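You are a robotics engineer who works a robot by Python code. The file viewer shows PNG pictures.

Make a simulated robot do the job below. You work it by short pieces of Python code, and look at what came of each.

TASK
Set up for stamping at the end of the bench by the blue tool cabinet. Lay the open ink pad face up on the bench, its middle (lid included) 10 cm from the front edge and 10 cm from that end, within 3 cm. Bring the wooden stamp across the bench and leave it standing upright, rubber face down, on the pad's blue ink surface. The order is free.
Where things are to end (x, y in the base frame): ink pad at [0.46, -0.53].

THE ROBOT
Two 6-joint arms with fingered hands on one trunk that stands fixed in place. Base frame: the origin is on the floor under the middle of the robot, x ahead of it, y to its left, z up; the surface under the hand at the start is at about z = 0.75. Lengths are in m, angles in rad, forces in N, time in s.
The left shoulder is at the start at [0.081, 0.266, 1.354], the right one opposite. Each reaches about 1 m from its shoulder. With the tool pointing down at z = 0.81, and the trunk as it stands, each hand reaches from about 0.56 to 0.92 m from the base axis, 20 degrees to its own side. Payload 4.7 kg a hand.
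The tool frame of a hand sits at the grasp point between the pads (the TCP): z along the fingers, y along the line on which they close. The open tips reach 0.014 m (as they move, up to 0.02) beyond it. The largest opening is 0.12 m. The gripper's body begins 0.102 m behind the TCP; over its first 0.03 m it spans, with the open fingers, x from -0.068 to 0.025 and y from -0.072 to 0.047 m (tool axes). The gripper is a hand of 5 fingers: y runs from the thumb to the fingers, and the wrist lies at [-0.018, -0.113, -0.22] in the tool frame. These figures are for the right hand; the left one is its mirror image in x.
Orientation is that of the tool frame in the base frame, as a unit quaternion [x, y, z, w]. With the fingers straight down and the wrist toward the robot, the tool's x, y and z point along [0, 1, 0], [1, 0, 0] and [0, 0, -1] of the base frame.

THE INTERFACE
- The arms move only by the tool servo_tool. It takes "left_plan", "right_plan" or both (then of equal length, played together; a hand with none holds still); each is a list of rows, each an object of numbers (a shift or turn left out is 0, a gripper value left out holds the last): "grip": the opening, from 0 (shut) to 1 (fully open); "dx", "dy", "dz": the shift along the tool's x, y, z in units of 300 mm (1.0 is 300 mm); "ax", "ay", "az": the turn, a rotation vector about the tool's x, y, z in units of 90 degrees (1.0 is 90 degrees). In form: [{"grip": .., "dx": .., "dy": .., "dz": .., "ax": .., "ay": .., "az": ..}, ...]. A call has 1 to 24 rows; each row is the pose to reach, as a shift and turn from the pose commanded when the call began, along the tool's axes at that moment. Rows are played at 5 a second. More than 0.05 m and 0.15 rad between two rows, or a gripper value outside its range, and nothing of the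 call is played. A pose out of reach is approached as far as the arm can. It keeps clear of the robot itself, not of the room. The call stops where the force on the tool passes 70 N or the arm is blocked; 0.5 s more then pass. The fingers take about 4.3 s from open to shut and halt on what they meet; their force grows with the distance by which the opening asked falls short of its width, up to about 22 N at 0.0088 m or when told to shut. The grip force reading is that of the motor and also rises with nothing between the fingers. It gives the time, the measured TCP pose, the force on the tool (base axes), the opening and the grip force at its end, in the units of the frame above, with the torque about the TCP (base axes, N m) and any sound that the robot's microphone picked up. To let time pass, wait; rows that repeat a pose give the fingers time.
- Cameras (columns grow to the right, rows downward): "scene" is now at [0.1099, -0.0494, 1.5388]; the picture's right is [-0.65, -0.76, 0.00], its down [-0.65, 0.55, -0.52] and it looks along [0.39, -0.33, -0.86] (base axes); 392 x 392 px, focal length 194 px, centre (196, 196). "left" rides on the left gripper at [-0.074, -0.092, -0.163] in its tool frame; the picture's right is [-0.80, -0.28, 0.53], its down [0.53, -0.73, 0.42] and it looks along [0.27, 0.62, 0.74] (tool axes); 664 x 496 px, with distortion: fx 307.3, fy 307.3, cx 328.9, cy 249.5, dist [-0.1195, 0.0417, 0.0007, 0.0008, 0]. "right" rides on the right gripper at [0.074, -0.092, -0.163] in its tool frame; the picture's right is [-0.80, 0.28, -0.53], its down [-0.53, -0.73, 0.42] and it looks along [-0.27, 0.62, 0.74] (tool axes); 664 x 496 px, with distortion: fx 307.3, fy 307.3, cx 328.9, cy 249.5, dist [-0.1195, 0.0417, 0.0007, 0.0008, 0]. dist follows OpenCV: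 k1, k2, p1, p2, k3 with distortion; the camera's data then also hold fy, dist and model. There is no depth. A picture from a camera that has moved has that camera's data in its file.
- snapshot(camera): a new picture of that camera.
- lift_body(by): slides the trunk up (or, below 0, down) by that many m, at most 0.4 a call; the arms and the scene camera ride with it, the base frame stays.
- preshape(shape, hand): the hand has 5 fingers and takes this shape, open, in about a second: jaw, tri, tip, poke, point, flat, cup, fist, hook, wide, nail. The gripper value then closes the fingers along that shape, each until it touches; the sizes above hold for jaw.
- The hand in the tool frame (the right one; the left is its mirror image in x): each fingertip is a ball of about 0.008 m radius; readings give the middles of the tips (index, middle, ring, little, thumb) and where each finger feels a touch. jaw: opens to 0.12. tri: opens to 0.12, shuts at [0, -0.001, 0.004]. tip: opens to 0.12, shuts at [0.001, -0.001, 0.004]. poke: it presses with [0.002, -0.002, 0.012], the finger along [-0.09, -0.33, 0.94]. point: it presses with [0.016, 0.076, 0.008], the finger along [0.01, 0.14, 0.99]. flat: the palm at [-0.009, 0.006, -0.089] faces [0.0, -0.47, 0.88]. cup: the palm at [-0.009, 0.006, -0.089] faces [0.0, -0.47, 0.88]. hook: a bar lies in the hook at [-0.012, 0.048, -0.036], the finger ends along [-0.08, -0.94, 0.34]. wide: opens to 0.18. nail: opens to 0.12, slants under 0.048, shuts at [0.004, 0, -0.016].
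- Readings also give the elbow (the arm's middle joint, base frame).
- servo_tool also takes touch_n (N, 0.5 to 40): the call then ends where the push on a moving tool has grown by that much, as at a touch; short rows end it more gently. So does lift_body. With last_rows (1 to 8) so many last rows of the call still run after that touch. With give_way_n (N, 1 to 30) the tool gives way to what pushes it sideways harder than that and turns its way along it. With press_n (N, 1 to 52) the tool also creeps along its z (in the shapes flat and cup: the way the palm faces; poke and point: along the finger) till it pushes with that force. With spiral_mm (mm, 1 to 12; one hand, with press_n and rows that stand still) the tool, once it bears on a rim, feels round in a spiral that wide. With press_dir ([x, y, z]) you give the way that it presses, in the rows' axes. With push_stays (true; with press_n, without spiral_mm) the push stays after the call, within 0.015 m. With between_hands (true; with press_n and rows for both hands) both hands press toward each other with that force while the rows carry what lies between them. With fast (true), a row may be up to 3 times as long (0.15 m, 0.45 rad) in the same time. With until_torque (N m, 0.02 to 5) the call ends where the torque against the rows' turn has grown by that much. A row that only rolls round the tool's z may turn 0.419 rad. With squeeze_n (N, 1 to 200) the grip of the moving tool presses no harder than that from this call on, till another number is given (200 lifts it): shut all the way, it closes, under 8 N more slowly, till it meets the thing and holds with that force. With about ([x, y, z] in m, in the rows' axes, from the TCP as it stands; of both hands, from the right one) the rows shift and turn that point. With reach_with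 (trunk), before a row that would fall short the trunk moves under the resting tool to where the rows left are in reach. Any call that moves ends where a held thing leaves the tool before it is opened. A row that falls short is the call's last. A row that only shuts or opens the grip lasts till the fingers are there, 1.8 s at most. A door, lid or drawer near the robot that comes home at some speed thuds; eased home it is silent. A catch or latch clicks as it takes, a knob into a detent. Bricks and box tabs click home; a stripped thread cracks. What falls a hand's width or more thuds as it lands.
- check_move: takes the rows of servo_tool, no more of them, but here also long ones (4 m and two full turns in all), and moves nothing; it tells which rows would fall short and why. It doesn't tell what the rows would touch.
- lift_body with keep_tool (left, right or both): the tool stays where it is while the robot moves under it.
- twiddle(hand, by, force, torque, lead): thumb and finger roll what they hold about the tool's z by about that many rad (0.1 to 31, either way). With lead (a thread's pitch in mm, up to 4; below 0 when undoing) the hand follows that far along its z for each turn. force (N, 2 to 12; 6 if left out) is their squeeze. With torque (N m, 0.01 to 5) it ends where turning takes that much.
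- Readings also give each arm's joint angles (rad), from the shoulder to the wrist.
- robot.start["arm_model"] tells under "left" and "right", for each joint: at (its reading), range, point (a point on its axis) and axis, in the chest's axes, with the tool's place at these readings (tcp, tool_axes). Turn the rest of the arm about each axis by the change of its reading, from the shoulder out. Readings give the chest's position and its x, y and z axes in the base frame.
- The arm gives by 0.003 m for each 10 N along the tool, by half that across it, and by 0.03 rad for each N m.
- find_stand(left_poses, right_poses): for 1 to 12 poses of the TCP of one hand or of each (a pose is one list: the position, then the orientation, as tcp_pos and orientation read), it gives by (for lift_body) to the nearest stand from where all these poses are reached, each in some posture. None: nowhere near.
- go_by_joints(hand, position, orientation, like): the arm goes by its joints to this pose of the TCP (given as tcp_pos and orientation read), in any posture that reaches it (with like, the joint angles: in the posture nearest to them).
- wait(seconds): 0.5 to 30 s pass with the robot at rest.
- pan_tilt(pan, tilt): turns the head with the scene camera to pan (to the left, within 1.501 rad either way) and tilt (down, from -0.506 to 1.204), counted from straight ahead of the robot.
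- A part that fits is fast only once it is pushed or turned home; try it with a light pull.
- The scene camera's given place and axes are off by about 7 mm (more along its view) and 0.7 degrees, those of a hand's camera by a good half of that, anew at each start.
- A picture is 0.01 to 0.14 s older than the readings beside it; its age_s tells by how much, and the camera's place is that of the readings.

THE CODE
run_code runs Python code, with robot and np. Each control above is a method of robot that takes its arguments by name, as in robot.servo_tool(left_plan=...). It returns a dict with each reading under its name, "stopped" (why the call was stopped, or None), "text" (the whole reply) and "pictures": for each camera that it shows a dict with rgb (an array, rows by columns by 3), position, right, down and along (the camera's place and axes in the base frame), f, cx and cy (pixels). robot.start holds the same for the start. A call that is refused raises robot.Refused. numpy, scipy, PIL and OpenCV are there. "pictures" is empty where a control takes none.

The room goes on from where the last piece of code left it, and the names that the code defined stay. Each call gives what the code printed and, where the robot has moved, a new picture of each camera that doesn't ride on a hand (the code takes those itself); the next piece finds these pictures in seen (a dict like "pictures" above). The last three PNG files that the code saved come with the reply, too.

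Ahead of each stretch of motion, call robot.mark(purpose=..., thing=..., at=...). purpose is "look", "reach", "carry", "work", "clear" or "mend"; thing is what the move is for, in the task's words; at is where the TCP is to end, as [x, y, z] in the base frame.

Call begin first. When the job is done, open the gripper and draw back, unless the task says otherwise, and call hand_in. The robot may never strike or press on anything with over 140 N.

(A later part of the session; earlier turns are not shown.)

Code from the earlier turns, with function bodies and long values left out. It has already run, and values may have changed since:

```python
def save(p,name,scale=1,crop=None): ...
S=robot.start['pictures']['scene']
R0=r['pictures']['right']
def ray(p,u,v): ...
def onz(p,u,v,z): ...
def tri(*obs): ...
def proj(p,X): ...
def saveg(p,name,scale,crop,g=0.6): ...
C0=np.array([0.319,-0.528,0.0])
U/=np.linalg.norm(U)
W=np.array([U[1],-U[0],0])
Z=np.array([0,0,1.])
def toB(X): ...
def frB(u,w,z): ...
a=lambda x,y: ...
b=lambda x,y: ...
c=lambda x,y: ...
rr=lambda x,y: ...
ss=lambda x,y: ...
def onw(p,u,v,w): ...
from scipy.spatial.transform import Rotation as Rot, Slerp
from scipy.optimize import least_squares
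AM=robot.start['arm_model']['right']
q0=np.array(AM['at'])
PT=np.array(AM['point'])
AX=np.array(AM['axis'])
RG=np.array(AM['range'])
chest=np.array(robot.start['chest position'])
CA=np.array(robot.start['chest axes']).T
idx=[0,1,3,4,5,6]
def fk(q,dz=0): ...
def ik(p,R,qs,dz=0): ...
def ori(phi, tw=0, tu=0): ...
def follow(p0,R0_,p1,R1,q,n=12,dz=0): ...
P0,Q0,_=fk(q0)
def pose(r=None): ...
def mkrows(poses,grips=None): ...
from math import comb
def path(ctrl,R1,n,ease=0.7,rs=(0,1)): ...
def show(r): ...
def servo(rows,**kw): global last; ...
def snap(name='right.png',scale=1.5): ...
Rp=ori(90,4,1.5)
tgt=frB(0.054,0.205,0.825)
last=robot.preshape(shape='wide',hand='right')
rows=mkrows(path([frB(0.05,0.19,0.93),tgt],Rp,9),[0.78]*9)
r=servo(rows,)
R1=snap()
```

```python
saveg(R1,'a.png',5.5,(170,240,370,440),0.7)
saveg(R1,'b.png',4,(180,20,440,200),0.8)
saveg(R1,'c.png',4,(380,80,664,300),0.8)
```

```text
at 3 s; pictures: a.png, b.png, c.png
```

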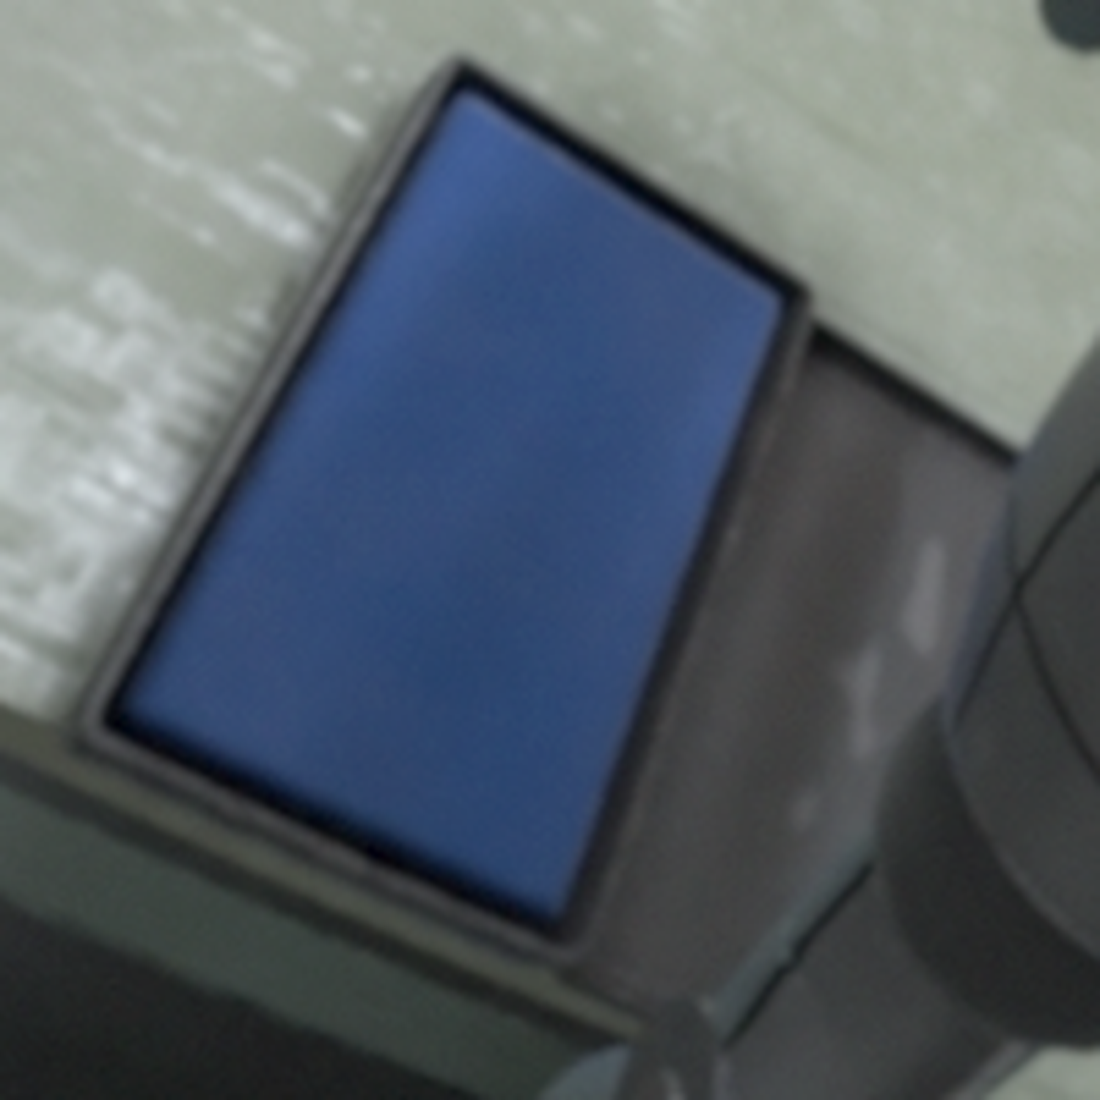

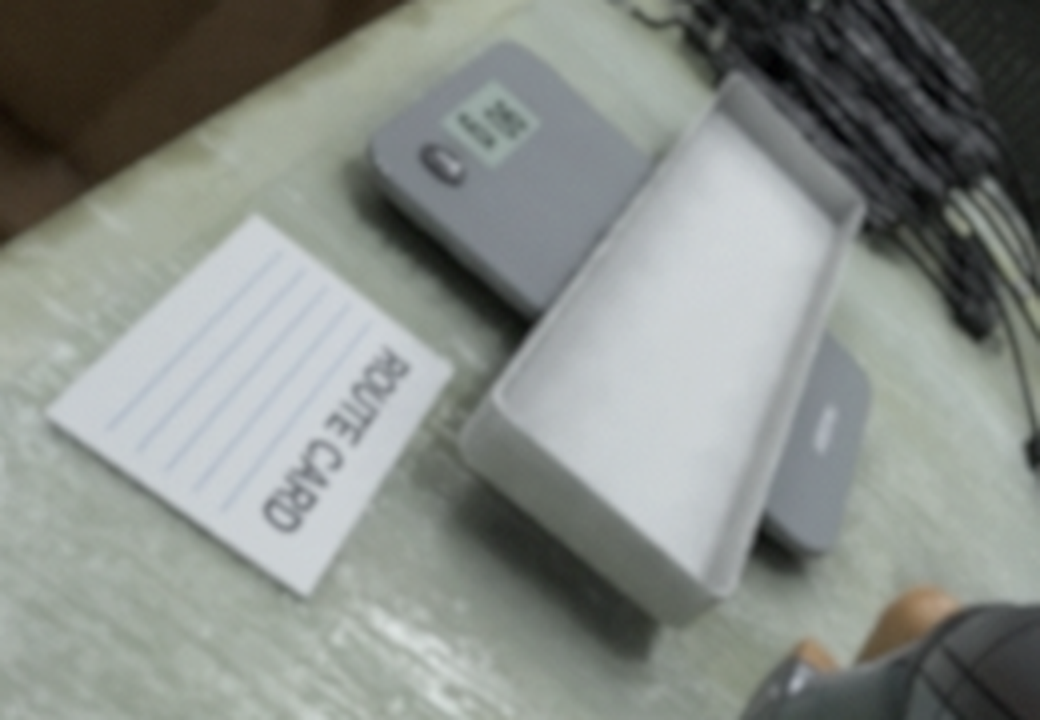

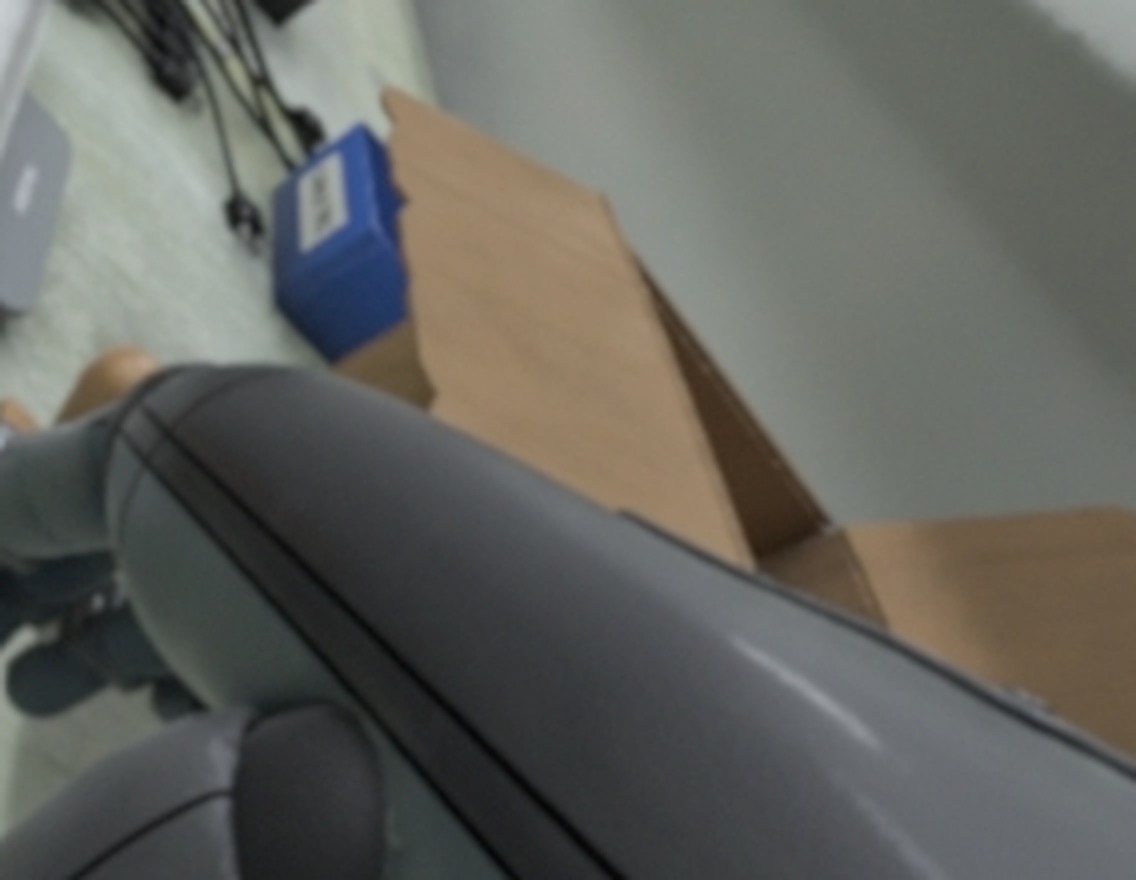

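```python
a0=lambda x,y:(R0,230+x/6,255+y/6)
a1=lambda x,y:(R1,170+x/5.5,240+y/5.5)
b1=lambda x,y:(R1,180+x/4,20+y/4)
c1=lambda x,y:(R1,380+x/4,80+y/4)
M=[('blueFL',a0(187,275),a1(465,87)),('blueBL',a0(408,217),a1(783,298)),('blueBR',a0(550,592),a1(558,925)),('blueFR',a0(330,695),a1(118,710)),
 ('rimFL',a0(175,264),a1(461,57)),('rimBL',a0(414,202),a1(810,290)),('rimFR',a0(326,707),a1(98,722)),
 ('cardFL',rr(205,266),b1(255,210)),('cardBL',rr(283,262),b1(453,369)),('cardBR',rr(319,370),b1(305,597)),('cardFR',rr(236,386),b1(46,412)),
 ('trayBR',rr(398,287),b1(728,597)),('trayFR',rr(314,292),b1(492,395)),('trayFL',rr(251,42),b1(732,72)),
 ('flapFL',rr(459,99),c1(385,88)),('flapBL',rr(533,94),c1(603,195))]
for n,o1,o2 in M:
    X,e=tri(o1,o2);print(n,toB(X),e)
p,R=pose()
print('tips px*1.5',proj(R1,[p+R@np.array(t) for t in last['right_fingertips']])*1.5)
for z in (0.745,0.75,0.755,0.76):
    print(z,[toB(onz(*a1(*q),z))[:2].round(4).tolist() for q in [(461,57),(810,290),(570,945),(98,722)]])
print('cam',toB(R1['position']),toB(R0['position']))
```

```text
blueFL [0.1027 0.1585 0.7596] [0.0001, 0.0001]
blueBL [0.1031 0.2218 0.7593] [0.0002, 0.0002]
blueBR [0.0025 0.2256 0.7538] [0.0009, 0.0009]
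blueFR [0.0009 0.1583 0.7601] [0.0004, 0.0004]
rimFL [0.1054 0.1554 0.7618] [0.0002, 0.0002]
rimBL [0.1065 0.2251 0.7601] [0.0003, 0.0003]
rimFR [-0.0012  0.157   0.759 ] [0.0003, 0.0003]
cardFL [0.3193 0.0331 0.7545] [0.001, 0.001]
cardBL [0.3264 0.1089 0.7513] [0.0003, 0.0003]
cardBR [0.2001 0.1166 0.7487] [0.0003, 0.0003]
cardFR [0.1949 0.0401 0.7502] [0.0001, 0.0001]
trayBR [0.2675 0.211  0.7887] [0.0016, 0.0016]
trayFR [0.2656 0.1211 0.7887] [0.0027, 0.0027]
trayFL [0.6267 0.1203 0.7939] [0.0013, 0.0013]
flapFL [0.4581 0.3056 0.8944] [0.0008, 0.0008]
flapBL [0.4551 0.3943 0.9297] [0.0019, 0.0019]
tips px*1.5 [[523.7242 333.4637]
 [552.4421 353.3698]
 [585.1634 371.7831]
 [636.6298 374.1167]
 [427.1458 665.0775]]
0.745 [[0.1167, 0.1578], [0.117, 0.2325], [0.002, 0.2316], [0.0013, 0.1591]]
0.75 [[0.1133, 0.157], [0.1136, 0.2301], [0.0011, 0.2293], [0.0003, 0.1583]]
0.755 [[0.1099, 0.1562], [0.1102, 0.2278], [0.0001, 0.2269], [-0.0006, 0.1575]]
0.76 [[0.1065, 0.1555], [0.1068, 0.2254], [-0.0008, 0.2246], [-0.0016, 0.1567]]
cam [-0.0433  0.1216  0.9803] [ 0.0212 -0.0266  1.1612]
at 3 s; pictures: none, as the robot has not moved
```

```python
Rp=ori(90,3,0.7)
r=servo(mkrows(path([frB(0.0555,0.204,0.777)],Rp,5),[0.70]*5))
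R2=snap()
saveg(R2,'a.png',3,(200,170,500,496),0.7)
```

```text
t 5.7 stopped None tcp [ 0.499  -0.6352  0.777 ] B [0.0541 0.2024 0.777 ] F [0.8, -0.4, -0.9] T [0.07, -0.01, -0.01] gap 0.1269 gf 0.1
 tips tool [[0.0076, 0.071, 0.0023], [-0.013, 0.0707, 0.0029], [-0.033, 0.0727, -0.0013], [-0.051, 0.0665, -0.0222], [-0.0007, -0.0718, 0.0002]]
 tips B [[0.1251, 0.1951, 0.7751], [0.1247, 0.2157, 0.7756], [0.1266, 0.2355, 0.7809], [0.1201, 0.2523, 0.8027], [-0.0177, 0.2029, 0.776]]
 q [0.056, 0.892, 0.0, 1.161, 1.545, -1.066, -1.321] {}
at 6 s; pictures: scene, right.png, a.png
```

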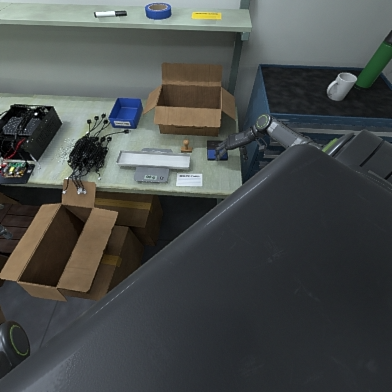

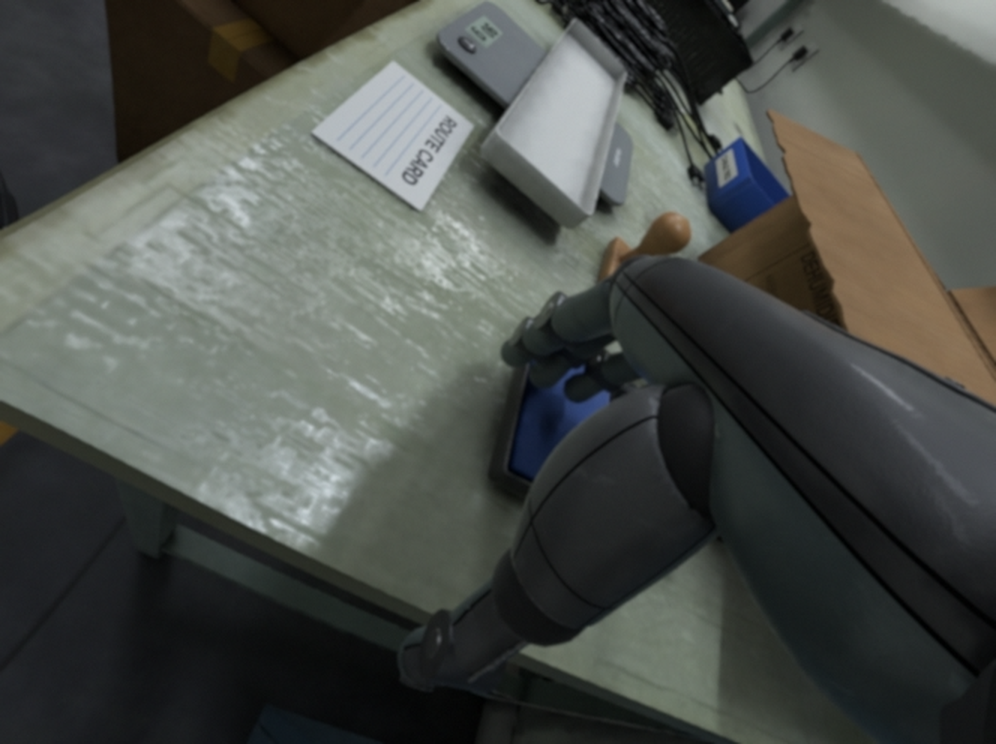

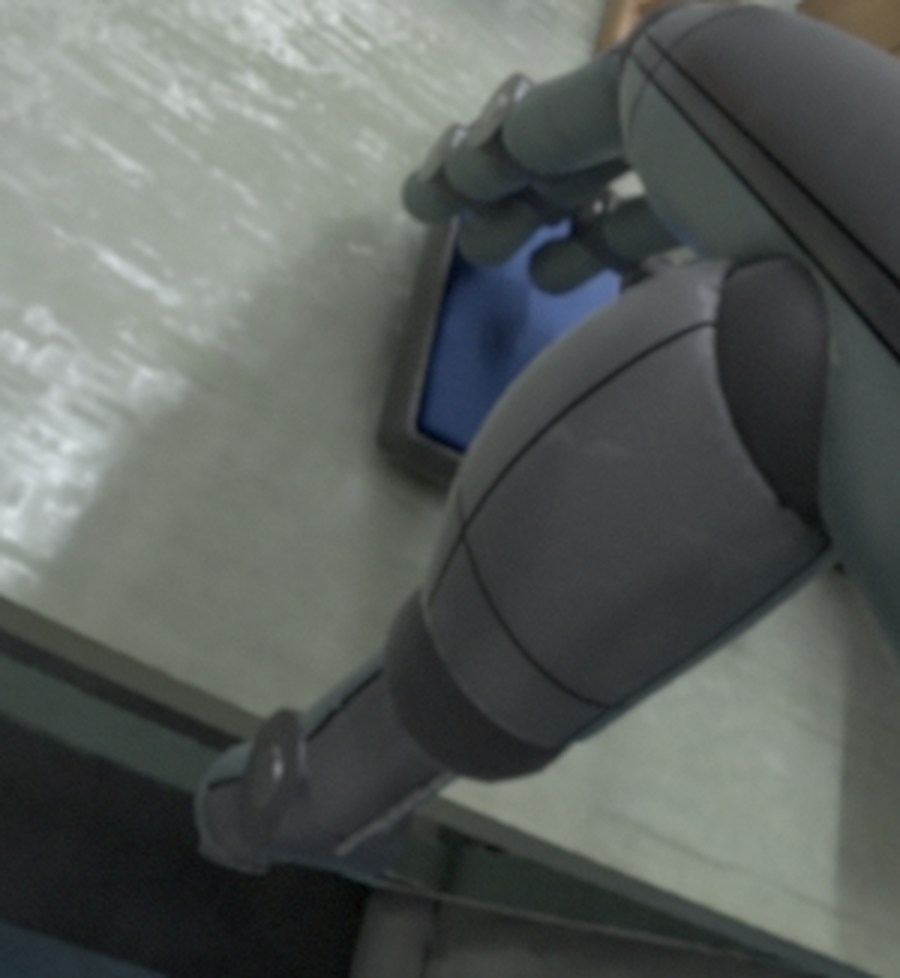

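```python
print(r['text'])
S2=seen['scene']
save(S2,'c.png',10,(165,125,265,205))
saveg(R2,'a.png',8,(310,220,430,350),0.7)
saveg(R2,'b.png',8,(380,110,500,210),0.8)
a2=lambda x,y:(R2,200+x/3,170+y/3)
print(toB(onz(*a2(412,432),0.76)),toB(onz(*a2(380,445),0.75)),toB(onz(*a2(455,220),0.76)))
```

```text
time: 5.7
left_tcp_pos: [0.7291, 0.2652, 0.937]
left_orientation: [0.707, 0.707, 0.0, -0.001]
left_contact_force: [0.8, 0.4, -0.8]
left_torque: [-0.01, -0.01, 0.03]
left_finger_gap: 0.1197
left_grasp_force: 0.1
left_shape: jaw
left_fingertips: [[-0.0069, 0.0683, 0.0037], [0.0134, 0.0674, 0.0056], [0.0334, 0.0698, 0.0001], [0.0511, 0.0676, -0.0226], [0.0008, -0.0694, 0.0032]]
left_joint angles: [0.532, 0.208, 0.0, 1.642, 0.147, -1.51, 0.162]
left_elbow: [0.3237, 0.3332, 1.0067]
right_tcp_pos: [0.499, -0.6352, 0.777]
right_orientation: [0.39, 0.921, -0.005, 0.027]
right_contact_force: [0.8, -0.4, -0.9]
right_torque: [0.07, -0.01, -0.01]
right_finger_gap: 0.1269
right_grasp_force: 0.1
right_shape: wide
right_fingertips: [[0.0076, 0.071, 0.0023], [-0.013, 0.0707, 0.0029], [-0.033, 0.0727, -0.0013], [-0.051, 0.0665, -0.0222], [-0.0007, -0.0718, 0.0002]]
right_joint angles: [0.056, 0.892, 0.0, 1.161, 1.545, -1.066, -1.321]
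right_elbow: [0.1206, -0.5967, 1.0857]
right joints allow a turn about the tool's z of: [3.491, -1.745]
trunk travel left (down, up): [-0.828, 0.112]
chest position: [0.0036, -0.0027, 1.3505]
chest axes: [[1.0, 0.0, -0.0035], [0.0, 1.0, 0.0016], [0.0035, -0.0016, 1.0]]
head pan, tilt: [-0.705, 1.025]
[0.0679 0.2208 0.76  ] [0.0659 0.2187 0.75  ] [0.135  0.2147 0.76  ]
at 6 s; pictures: c.png, a.png, b.png
```

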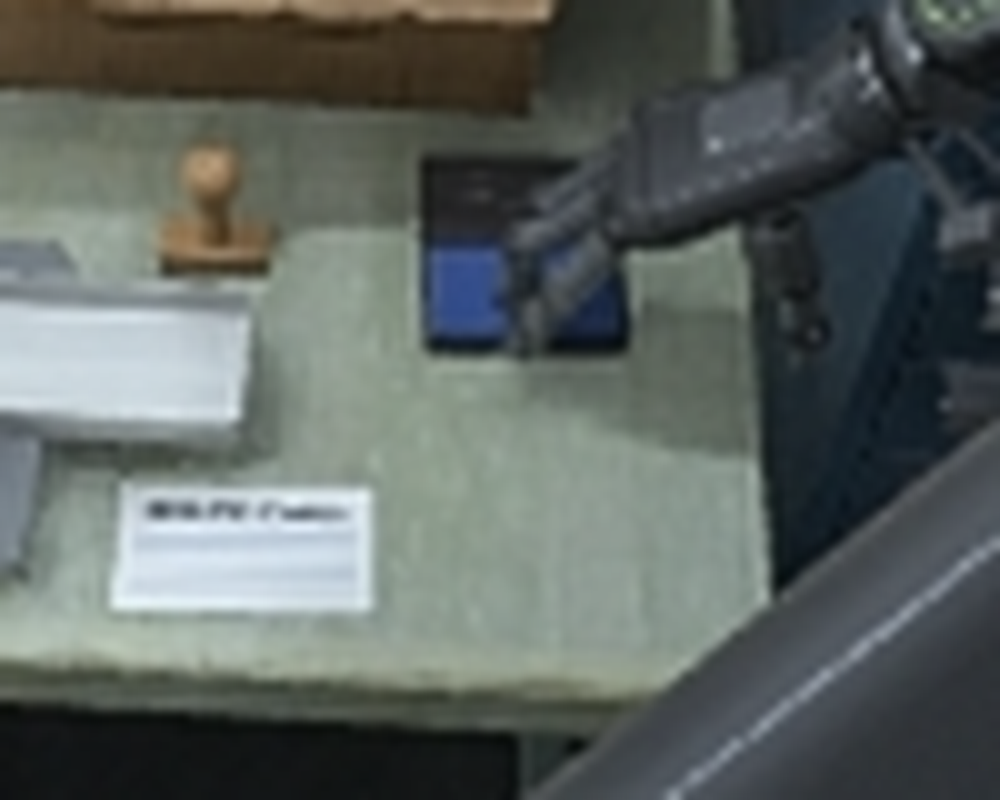

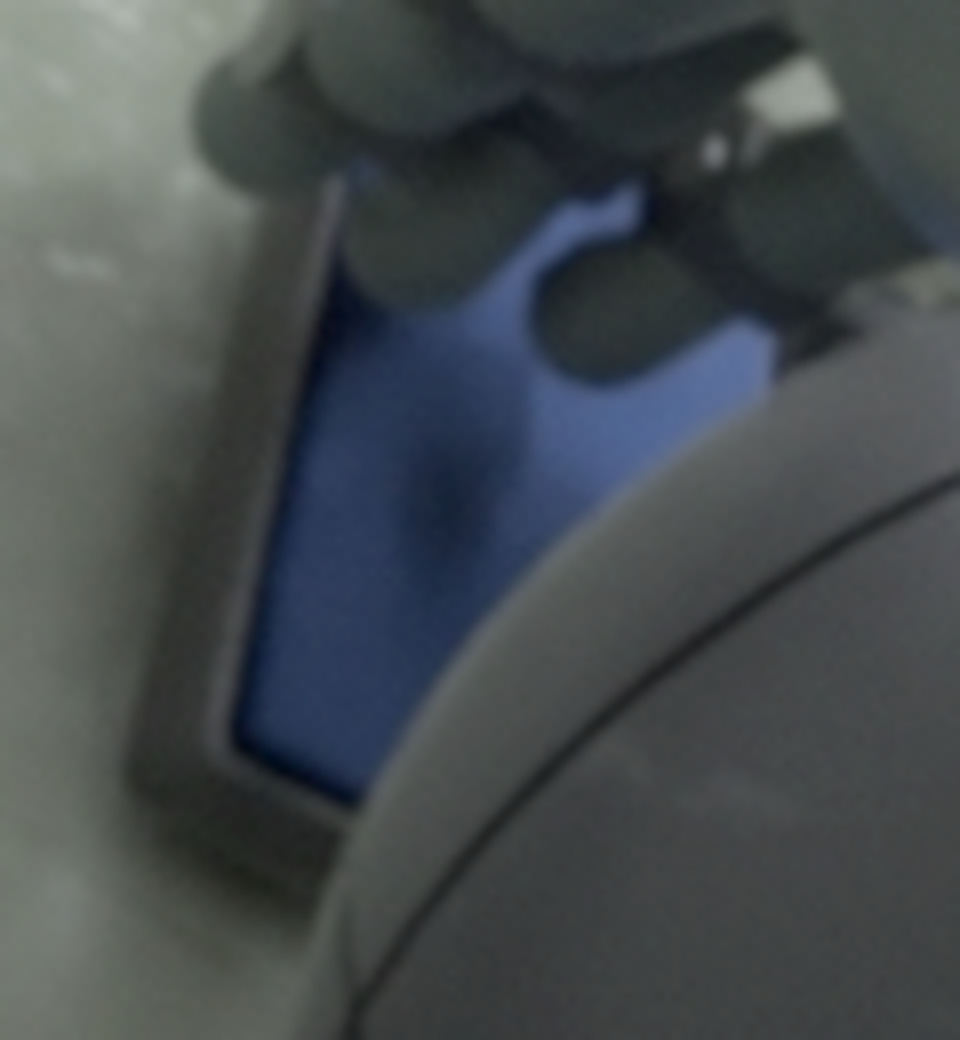

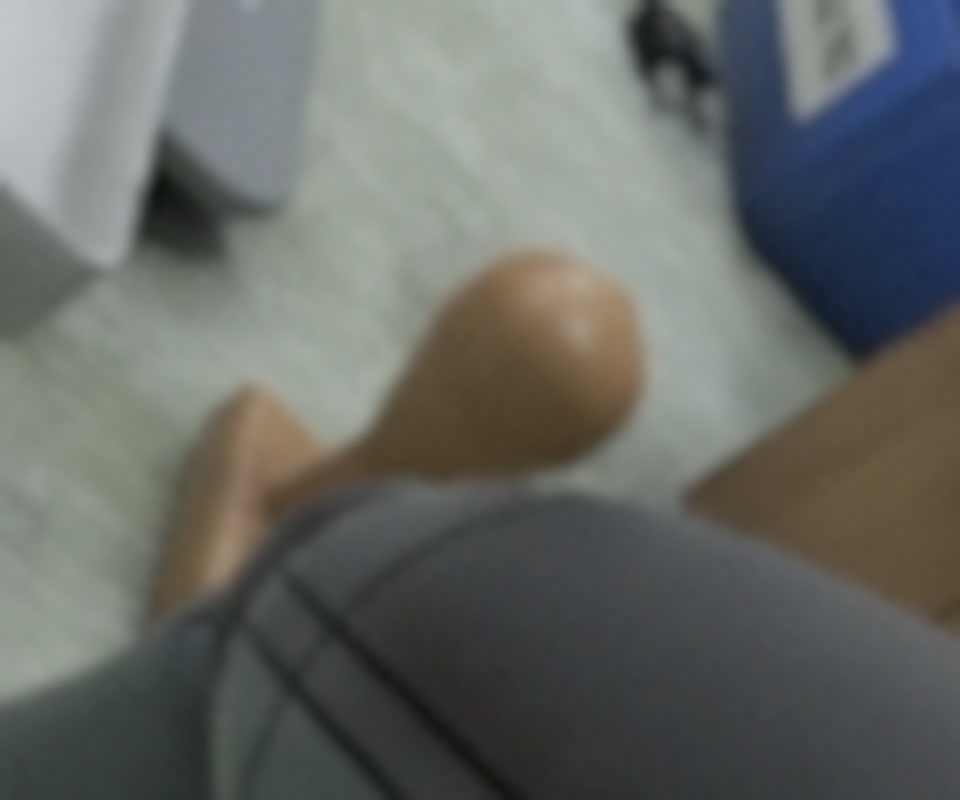

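```python
r1=lambda x,y:(R1,x/1.5,y/1.5)
r2=lambda x,y:(R2,x/1.5,y/1.5)
cs=lambda x,y:(S,165+x/10,125+y/10)
cs2=lambda x,y:(S2,165+x/10,125+y/10)
cb=lambda x,y:(S,130+x/8,50+y/8)
b0=lambda x,y:(R0,250+x/8,135+y/8)
a2=lambda x,y:(R2,310+x/8,220+y/8)
b2=lambda x,y:(R2,380+x/8,110+y/8)
F={
'blueFL':[a0(187,275),a1(465,87),cs(567,425)],'blueBL':[a0(408,217),a1(783,298),cs(567,332)],'blueFR':[a0(330,695),a1(118,710),cs(762,432)],
'cardFL':[rr(205,266),b1(255,210),r2(393,60),cs(111,609)],'cardBL':[rr(283,262),b1(453,369),r2(474,126),cs(121,482)],
'cardBR':[rr(319,370),b1(305,597),r2(421,210),cs(372,488)],'cardFR':[rr(236,386),b1(46,412),r2(312,132),cs(372,613)],
'flapFL':[rr(459,99),c1(385,88),r2(768,110),cb(190,590)],'flapBL':[rr(533,94),c1(603,195),r2(857,153),cb(210,450)],
'knob':[b0(388,275),b2(540,358),cs(212,172)],
'trayFL':[rr(251,42),b1(732,72),r2(575,18)],
}
p2,Q2=pose()
TIPS=[(p2+Q2@np.array(t),o) for t,o in zip([[0.007,0.0712,0.002],[-0.013,0.0712,0.003],[-0.033,0.0722,-0.0015]],[a2(265,125),a2(418,238),a2(607,312)])]
def corr(p,x):
    k=x[:6] if 'dist' in p else x[6:12]
    A=np.stack([p['right'],p['down'],p['along']],1)
    B=A@Rot.from_rotvec(k[3:]).as_matrix()
    q=dict(p);q['position']=np.array(p['position'])+A@k[:3];q['right'],q['down'],q['along']=B.T;return q
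names=list(F)
X0=np.concatenate([tri(*F[n])[0] for n in names])
def res(x):
    out=[x[:3]/0.003,x[3:6]/0.005,x[6:9]/0.006,x[9:12]/0.009]
    for i,n in enumerate(names):
        X=x[12+3*i:15+3*i]
        for p,u,v in F[n]: out.append((proj(corr(p,x),X)[0]-[u,v])/0.7)
        if n.startswith('card'): out.append([(X[2]-x[-1])/0.0003])
    for X,(p,u,v) in TIPS: out.append((proj(corr(p,x),X)[0]-[u,v])/1.5)
    out.append([(x[-1]-0.75)/0.004])
    return np.concatenate(out)
s=least_squares(res,np.r_[np.zeros(12),X0,0.75],loss='soft_l1');CAL=s.x[:12]
print(CAL,s.x[-1],np.sqrt(np.mean(s.fun**2)))
for i,n in enumerate(names):print(n,toB(s.x[12+3*i:15+3*i]))
cc=lambda o:(corr(o[0],CAL),o[1],o[2])
zb=s.x[-1]
print('pad R2 top',[toB(onz(*cc(a2(*q)),zb+0.012)).round(4).tolist() for q in [(215,755),(335,190),(350,825),(778,360)]],'bottom',[toB(onz(*cc(a2(*q)),zb)).round(4).tolist() for q in [(125,785),(270,205)]])
print('pad S2',[toB(onz(*cc(cs2(*q[:2])),zb+q[2])).round(4).tolist() for q in [(424,353,0),(630,354,0),(420,156,0.006),(570,159,0.006),(428,245,0.011),(430,335,0.011)]])
print('pad S0',[toB(onz(*cc(cs(*q[:2])),zb+q[2])).round(4).tolist() for q in [(557,443,0),(765,450,0),(557,233,0.006),(752,241,0.006),(567,332,0.011),(567,425,0.011)]])
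zf=s.x[12+3*names.index('flapFL')+2]
print('flap edge',[toB(onz(*cc(cb(*q)),zf)).round(4).tolist() for q in [(190,590),(450,612),(720,617)]],[toB(onz(*cc(rr(*q)),zf)).round(4).tolist() for q in [(505,212),(550,300)]])
print('bench corner',toB(onz(*cc(rr(238,635)),zb)),toB(onz(*cc(rr(180,370)),zb)),toB(onz(*cc(r2(200,495)),zb)))
```

```text
[ 0.0003 -0.0043 -0.002  -0.0075 -0.0026 -0.0157  0.0028  0.0016 -0.0005
 -0.0026  0.0083  0.0049] 0.7503360065603614 0.5677616659900613
blueFL [0.1012 0.1565 0.7628]
blueBL [0.1021 0.2193 0.7631]
blueFR [-0.0002  0.1569  0.7652]
cardFL [0.3192 0.0292 0.7504]
cardBL [0.3245 0.1056 0.7503]
cardBR [0.1979 0.1141 0.7503]
cardFR [0.1926 0.0381 0.7503]
flapFL [0.4557 0.2978 0.8939]
flapBL [0.4544 0.3851 0.9287]
knob [0.2938 0.2681 0.8121]
trayFL [0.6252 0.1142 0.7885]
pad R2 top [[0.0684, 0.219, 0.7623], [0.1351, 0.2125, 0.7623], [0.07, 0.2352, 0.7623], [0.1581, 0.2782, 0.7623]] bottom [[0.0675, 0.2175, 0.7503], [0.1389, 0.2117, 0.7503]]
pad S2 [[0.176, 0.2078, 0.7503], [0.0665, 0.217, 0.7503], [0.1864, 0.3488, 0.7563], [0.1014, 0.3541, 0.7563], [0.1782, 0.2755, 0.7613], [0.1736, 0.2108, 0.7613]]
pad S0 [[0.104, 0.1529, 0.7503], [-0.0032, 0.158, 0.7503], [0.1075, 0.2959, 0.7563], [0.0002, 0.2996, 0.7563], [0.1013, 0.2194, 0.7613], [0.1002, 0.1562, 0.7613]]
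flap edge [[0.4566, 0.2951, 0.8939], [0.293, 0.2898, 0.8939], [0.1268, 0.3005, 0.8939]] [[0.2874, 0.29, 0.8939], [0.1819, 0.2978, 0.8939]]
bench corner [-0.0032 -0.0005  0.7503] [ 0.2138 -0.0035  0.7503] [-0.0019  0.1105  0.7503]
at 6 s; pictures: none, as the robot has not moved
```

```python
Rp=ori(94.7,10,1.7)
robot.mark(purpose='reach',thing='ink pad',at=frB(0.123,0.233,0.763).round(3).tolist())
r=servo(mkrows(path([frB(0.065,0.205,0.795),frB(0.123,0.233,0.797),frB(0.123,0.233,0.774)],Rp,7)))
R3=snap()
saveg(R3,'a.png',3,(200,170,500,496),0.7)
```

```text
t 7.6 stopped None tcp [ 0.5703 -0.6083  0.7756] B [0.1239 0.2329 0.7756] F [-0.8, 0.6, -0.9] T [0.0, 0.02, 0.0] gap 0.1269 gf 0.2
 tips tool [[0.0076, 0.071, 0.0023], [-0.013, 0.0707, 0.0029], [-0.033, 0.0727, -0.0013], [-0.0511, 0.0673, -0.0217], [-0.0007, -0.0718, 0.0002]]
 tips B [[0.1941, 0.2201, 0.773], [0.1954, 0.2405, 0.776], [0.1989, 0.2592, 0.7836], [0.1943, 0.2739, 0.8068], [0.0524, 0.2394, 0.7745]]
 q [0.182, 0.805, 0.0, 1.107, 1.417, -1.045, -1.403] {}
at 8 s; pictures: scene, right.png, a.png
```

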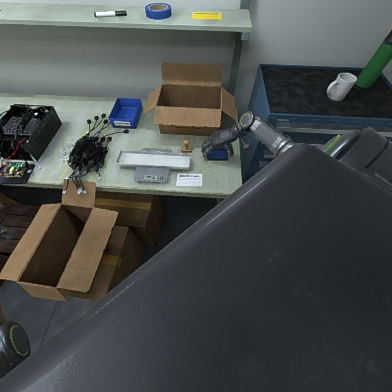

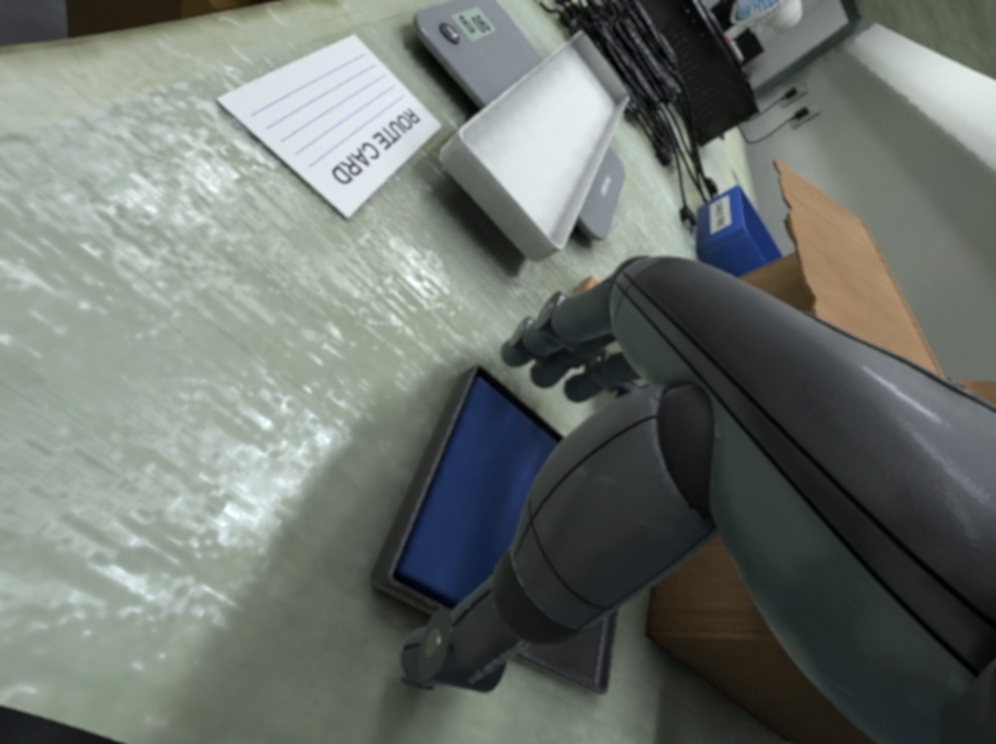

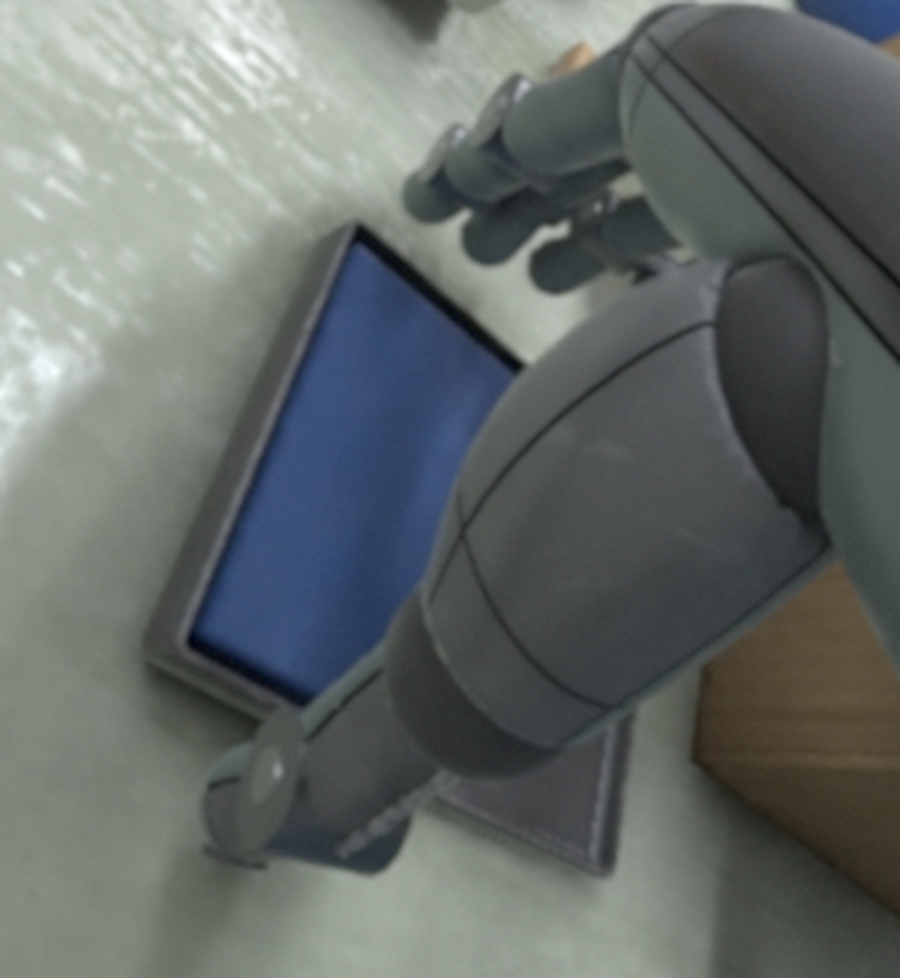

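```python
a3=lambda x,y:(R3,200+x/3,170+y/3)
for n,q in [('FLtop',(356,220,0.013)),('FRtop',(180,648,0.013)),('FRbot',(143,660,0)),('FLbot',(318,250,0)),('Ltop',(523,366,0.013)),('lidBRbot',(612,878,0)),('lidBRtop',(590,866,0.002))]:
    print(n,toB(onz(*cc(a3(*q[:2])),zb+q[2])))
print([ (toB(X),e) for X,e in [tri(cc(a3(180,648)),cc(a2(215,755))),tri(cc(a3(143,660)),cc(a2(125,785)))]])
```

```text
FLtop [0.1756 0.2086 0.7633]
FRtop [0.0669 0.218  0.7633]
FRbot [0.0647 0.2185 0.7503]
FLbot [0.1708 0.2089 0.7503]
Ltop [0.1808 0.2752 0.7633]
lidBRbot [0.0802 0.3723 0.7503]
lidBRtop [0.0791 0.3595 0.7523]
[(array([0.0661, 0.2166, 0.7662]), [0.0001, 0.0001]), (array([0.0627, 0.2136, 0.7591]), [0.0007, 0.0007])]
at 8 s; pictures: none, as the robot has not moved
```

```python
Rp=ori(94.7,9,2.2)
r=servo(mkrows(path([frB(0.1228,0.233,0.7655)],Rp,3,ease=0.3)),touch_n=4)
if not r['stopped']:
    r=servo([{'grip':0.62},{'grip':0.52}],squeeze_n=14)
print(r['text'])
R4=snap()
saveg(R4,'a.png',3,(200,170,500,496),0.7)
```

```text
t 8.6 stopped None tcp [ 0.5706 -0.6094  0.7656] B [0.1233 0.2339 0.7656] F [0.1, 0.0, 0.5] T [0.01, -0.01, 0.01] gap 0.1269 gf 0.1
 tips tool [[0.0076, 0.071, 0.0023], [-0.013, 0.0707, 0.0029], [-0.033, 0.0727, -0.0013], [-0.0511, 0.0673, -0.0217], [-0.0007, -0.0718, 0.0002]]
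 tips B [[0.1936, 0.221, 0.764], [0.1949, 0.2413, 0.7668], [0.1982, 0.2602, 0.7743], [0.1934, 0.2751, 0.7972], [0.0519, 0.2406, 0.7635]]
 q [0.197, 0.794, 0.0, 1.056, 1.44, -1.049, -1.447] {}
t 10.2 stopped None tcp [ 0.5703 -0.609   0.7653] B [0.1234 0.2334 0.7653] F [0.5, 0.0, 0.8] T [-0.02, -0.07, 0.0] gap 0.1107 gf 13.8
 tips tool [[0.0071, 0.0625, 0.0047], [-0.0125, 0.0621, 0.0048], [-0.0327, 0.0585, 0.0001], [-0.0511, 0.0584, -0.0178], [-0.0003, -0.0625, 0.0042]]
 tips B [[0.1852, 0.2215, 0.761], [0.1865, 0.2408, 0.7641], [0.1845, 0.2602, 0.772], [0.1852, 0.2755, 0.7926], [0.0614, 0.2401, 0.7597]]
 q [0.199, 0.794, 0.0, 1.052, 1.44, -1.054, -1.456] {'left_mean force': [0.1, 0.23, -0.04], 'right_mean force': [-0.04, -0.03, 0.49], 'right_touch': [[0.0079, 0.0547, -0.0011], [-0.0131, 0.0553, 0.0041], [-0.0312, 0.0546, 0.0061], None, [0.0012, -0.0551, -0.0019]]}
time: 10.2
left_tcp_pos: [0.7293, 0.2652, 0.9368]
left_orientation: [0.707, 0.707, 0.0, -0.001]
left_contact_force: [0.6, -0.3, -0.6]
left_mean force: [0.1, 0.23, -0.04]
left_torque: [-0.03, 0.01, 0.01]
left_finger_gap: 0.1197
left_grasp_force: 0.1
left_shape: jaw
left_fingertips: [[-0.0069, 0.0683, 0.0037], [0.0134, 0.0674, 0.0056], [0.0334, 0.0698, 0.0001], [0.0511, 0.0676, -0.0226], [0.0008, -0.0694, 0.0032]]
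left_joint angles: [0.532, 0.208, 0.0, 1.644, 0.147, -1.51, 0.162]
left_elbow: [0.3237, 0.3332, 1.0067]
right_tcp_pos: [0.5703, -0.609, 0.7653]
right_orientation: [0.346, 0.935, -0.017, 0.081]
right_contact_force: [0.5, 0.0, 0.8]
right_mean force: [-0.04, -0.03, 0.49]
right_torque: [-0.02, -0.07, 0.0]
right_finger_gap: 0.1107
right_grasp_force: 13.8
right_shape: wide
right_fingertips: [[0.0071, 0.0625, 0.0047], [-0.0125, 0.0621, 0.0048], [-0.0327, 0.0585, 0.0001], [-0.0511, 0.0584, -0.0178], [-0.0003, -0.0625, 0.0042]]
right_touch: [[0.0079, 0.0547, -0.0011], [-0.0131, 0.0553, 0.0041], [-0.0312, 0.0546, 0.0061], -, [0.0012, -0.0551, -0.0019]]
right_joint angles: [0.199, 0.794, 0.0, 1.052, 1.44, -1.054, -1.456]
right_elbow: [0.1805, -0.5666, 1.0639]
right joints allow a turn about the tool's z of: [4.189, -1.222]
trunk travel left (down, up): [-0.828, 0.112]
chest position: [0.0041, -0.0025, 1.3505]
chest axes: [[1.0, 0.0, -0.0038], [0.0, 1.0, 0.0014], [0.0038, -0.0014, 1.0]]
head pan, tilt: [-0.705, 1.025]
at 10 s; pictures: scene, right.png, a.png
```

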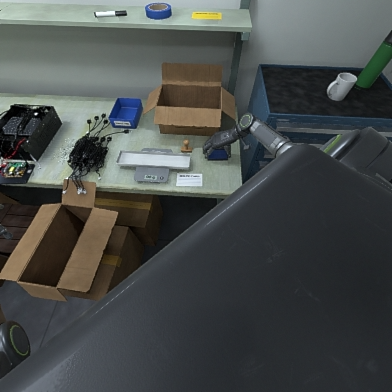

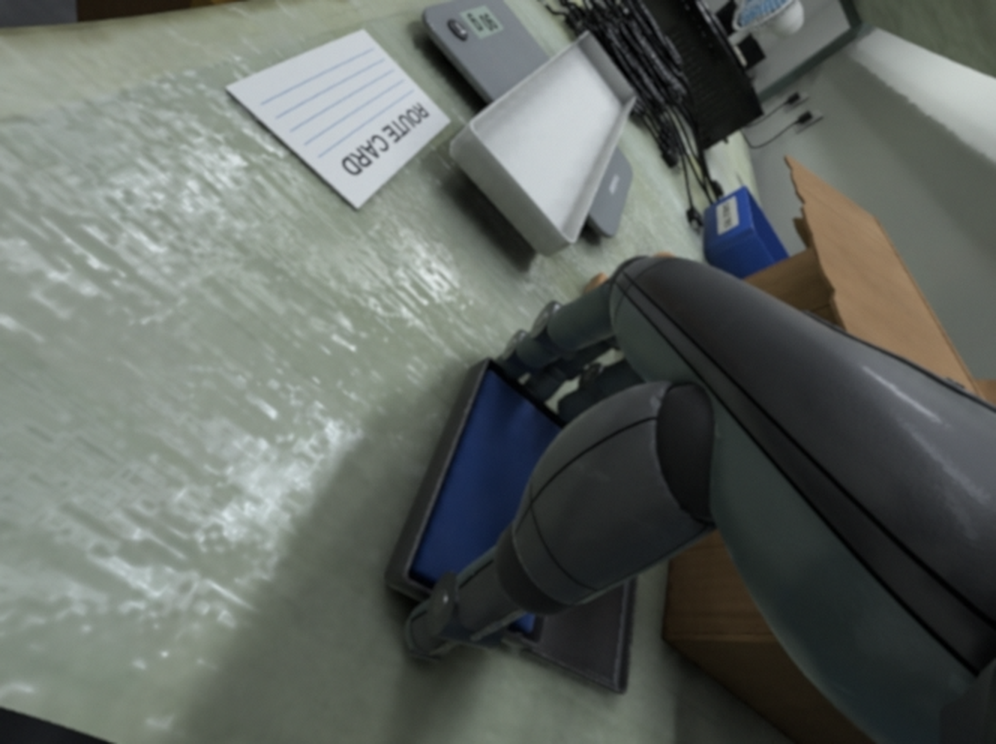

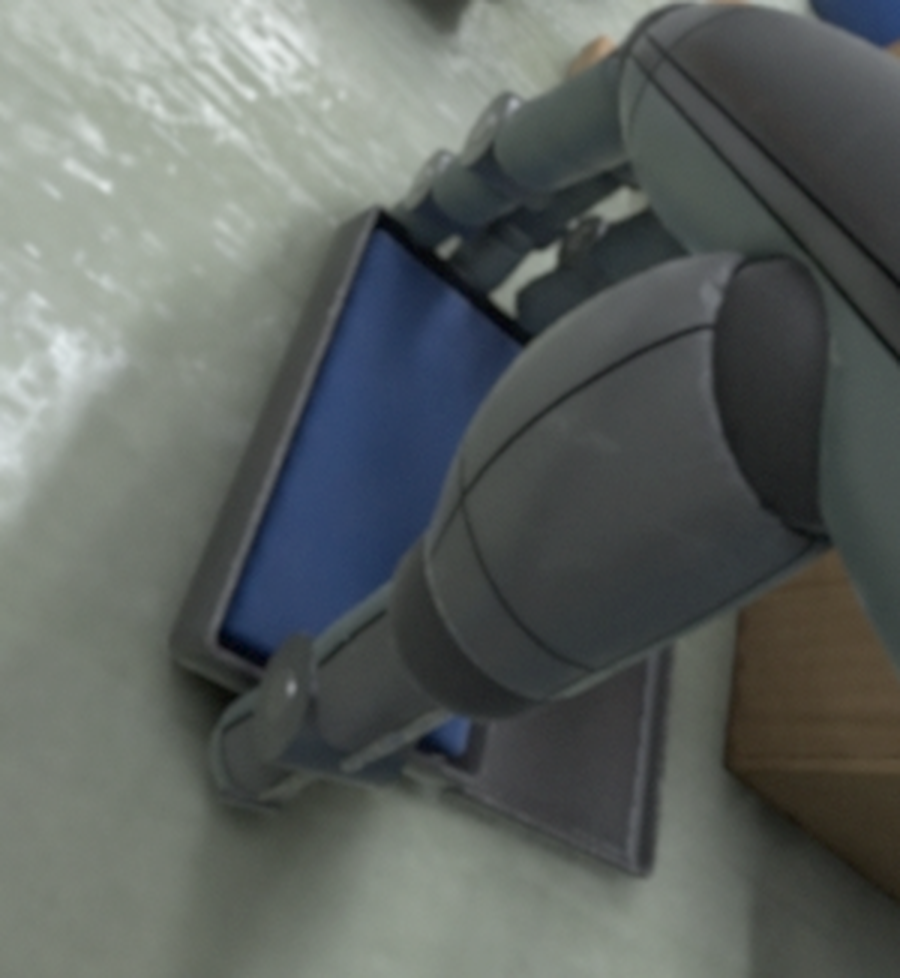

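```python
p,R=pose()
Rt=Rot.from_rotvec([0,0,np.radians(-4.0)]).as_matrix()@R
tgt=frB(0.0985,0.049,0.7653)
rows=mkrows(path([p+[0,0,0.028],(p+tgt)/2+[0,0,0.02],tgt+[0,0,0.028],tgt],Rt,13,ease=0.75))
ck=robot.check_move(right_plan=rows)['text'];print(ck)
if 'every row is in reach' in ck:
    robot.mark(purpose='carry',thing='ink pad',at=tgt.round(3).tolist())
    r=servo(rows)
    R5=snap()
    saveg(R5,'a.png',3,(200,170,500,496),0.7)
```

```text
every row is in reach
right fingertips at the last pose, as now bent (base frame): [[0.463, -0.445, 0.761], [0.477, -0.459, 0.764], [0.488, -0.475, 0.772], [0.498, -0.486, 0.793], [0.38, -0.539, 0.76]]
t 13.2 stopped None tcp [ 0.4233 -0.4945  0.7673] B [0.0981 0.0488 0.7673] F [0.5, 0.5, -0.2] T [-0.08, -0.03, 0.03] gap 0.1127 gf 14.2
 tips tool [[0.0065, 0.0599, 0.0051], [-0.0133, 0.0616, 0.0057], [-0.0325, 0.0577, 0.0008], [-0.0511, 0.0584, -0.0178], [0.0001, -0.0639, 0.0038]]
 tips B [[0.158, 0.0418, 0.763], [0.1601, 0.0614, 0.7656], [0.1564, 0.0796, 0.7734], [0.1568, 0.095, 0.7948], [0.0343, 0.0509, 0.7617]]
 q [-0.25, 0.757, 0.0, 1.745, 1.182, -0.89, -0.981] {'right_touch': [[0.0072, 0.0552, -0.0002], [-0.0125, 0.0551, 0.0051], [-0.0312, 0.055, 0.007], None, [0.0014, -0.0545, -0.0016]]}
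at 13 s; pictures: scene, right.png, a.png
```

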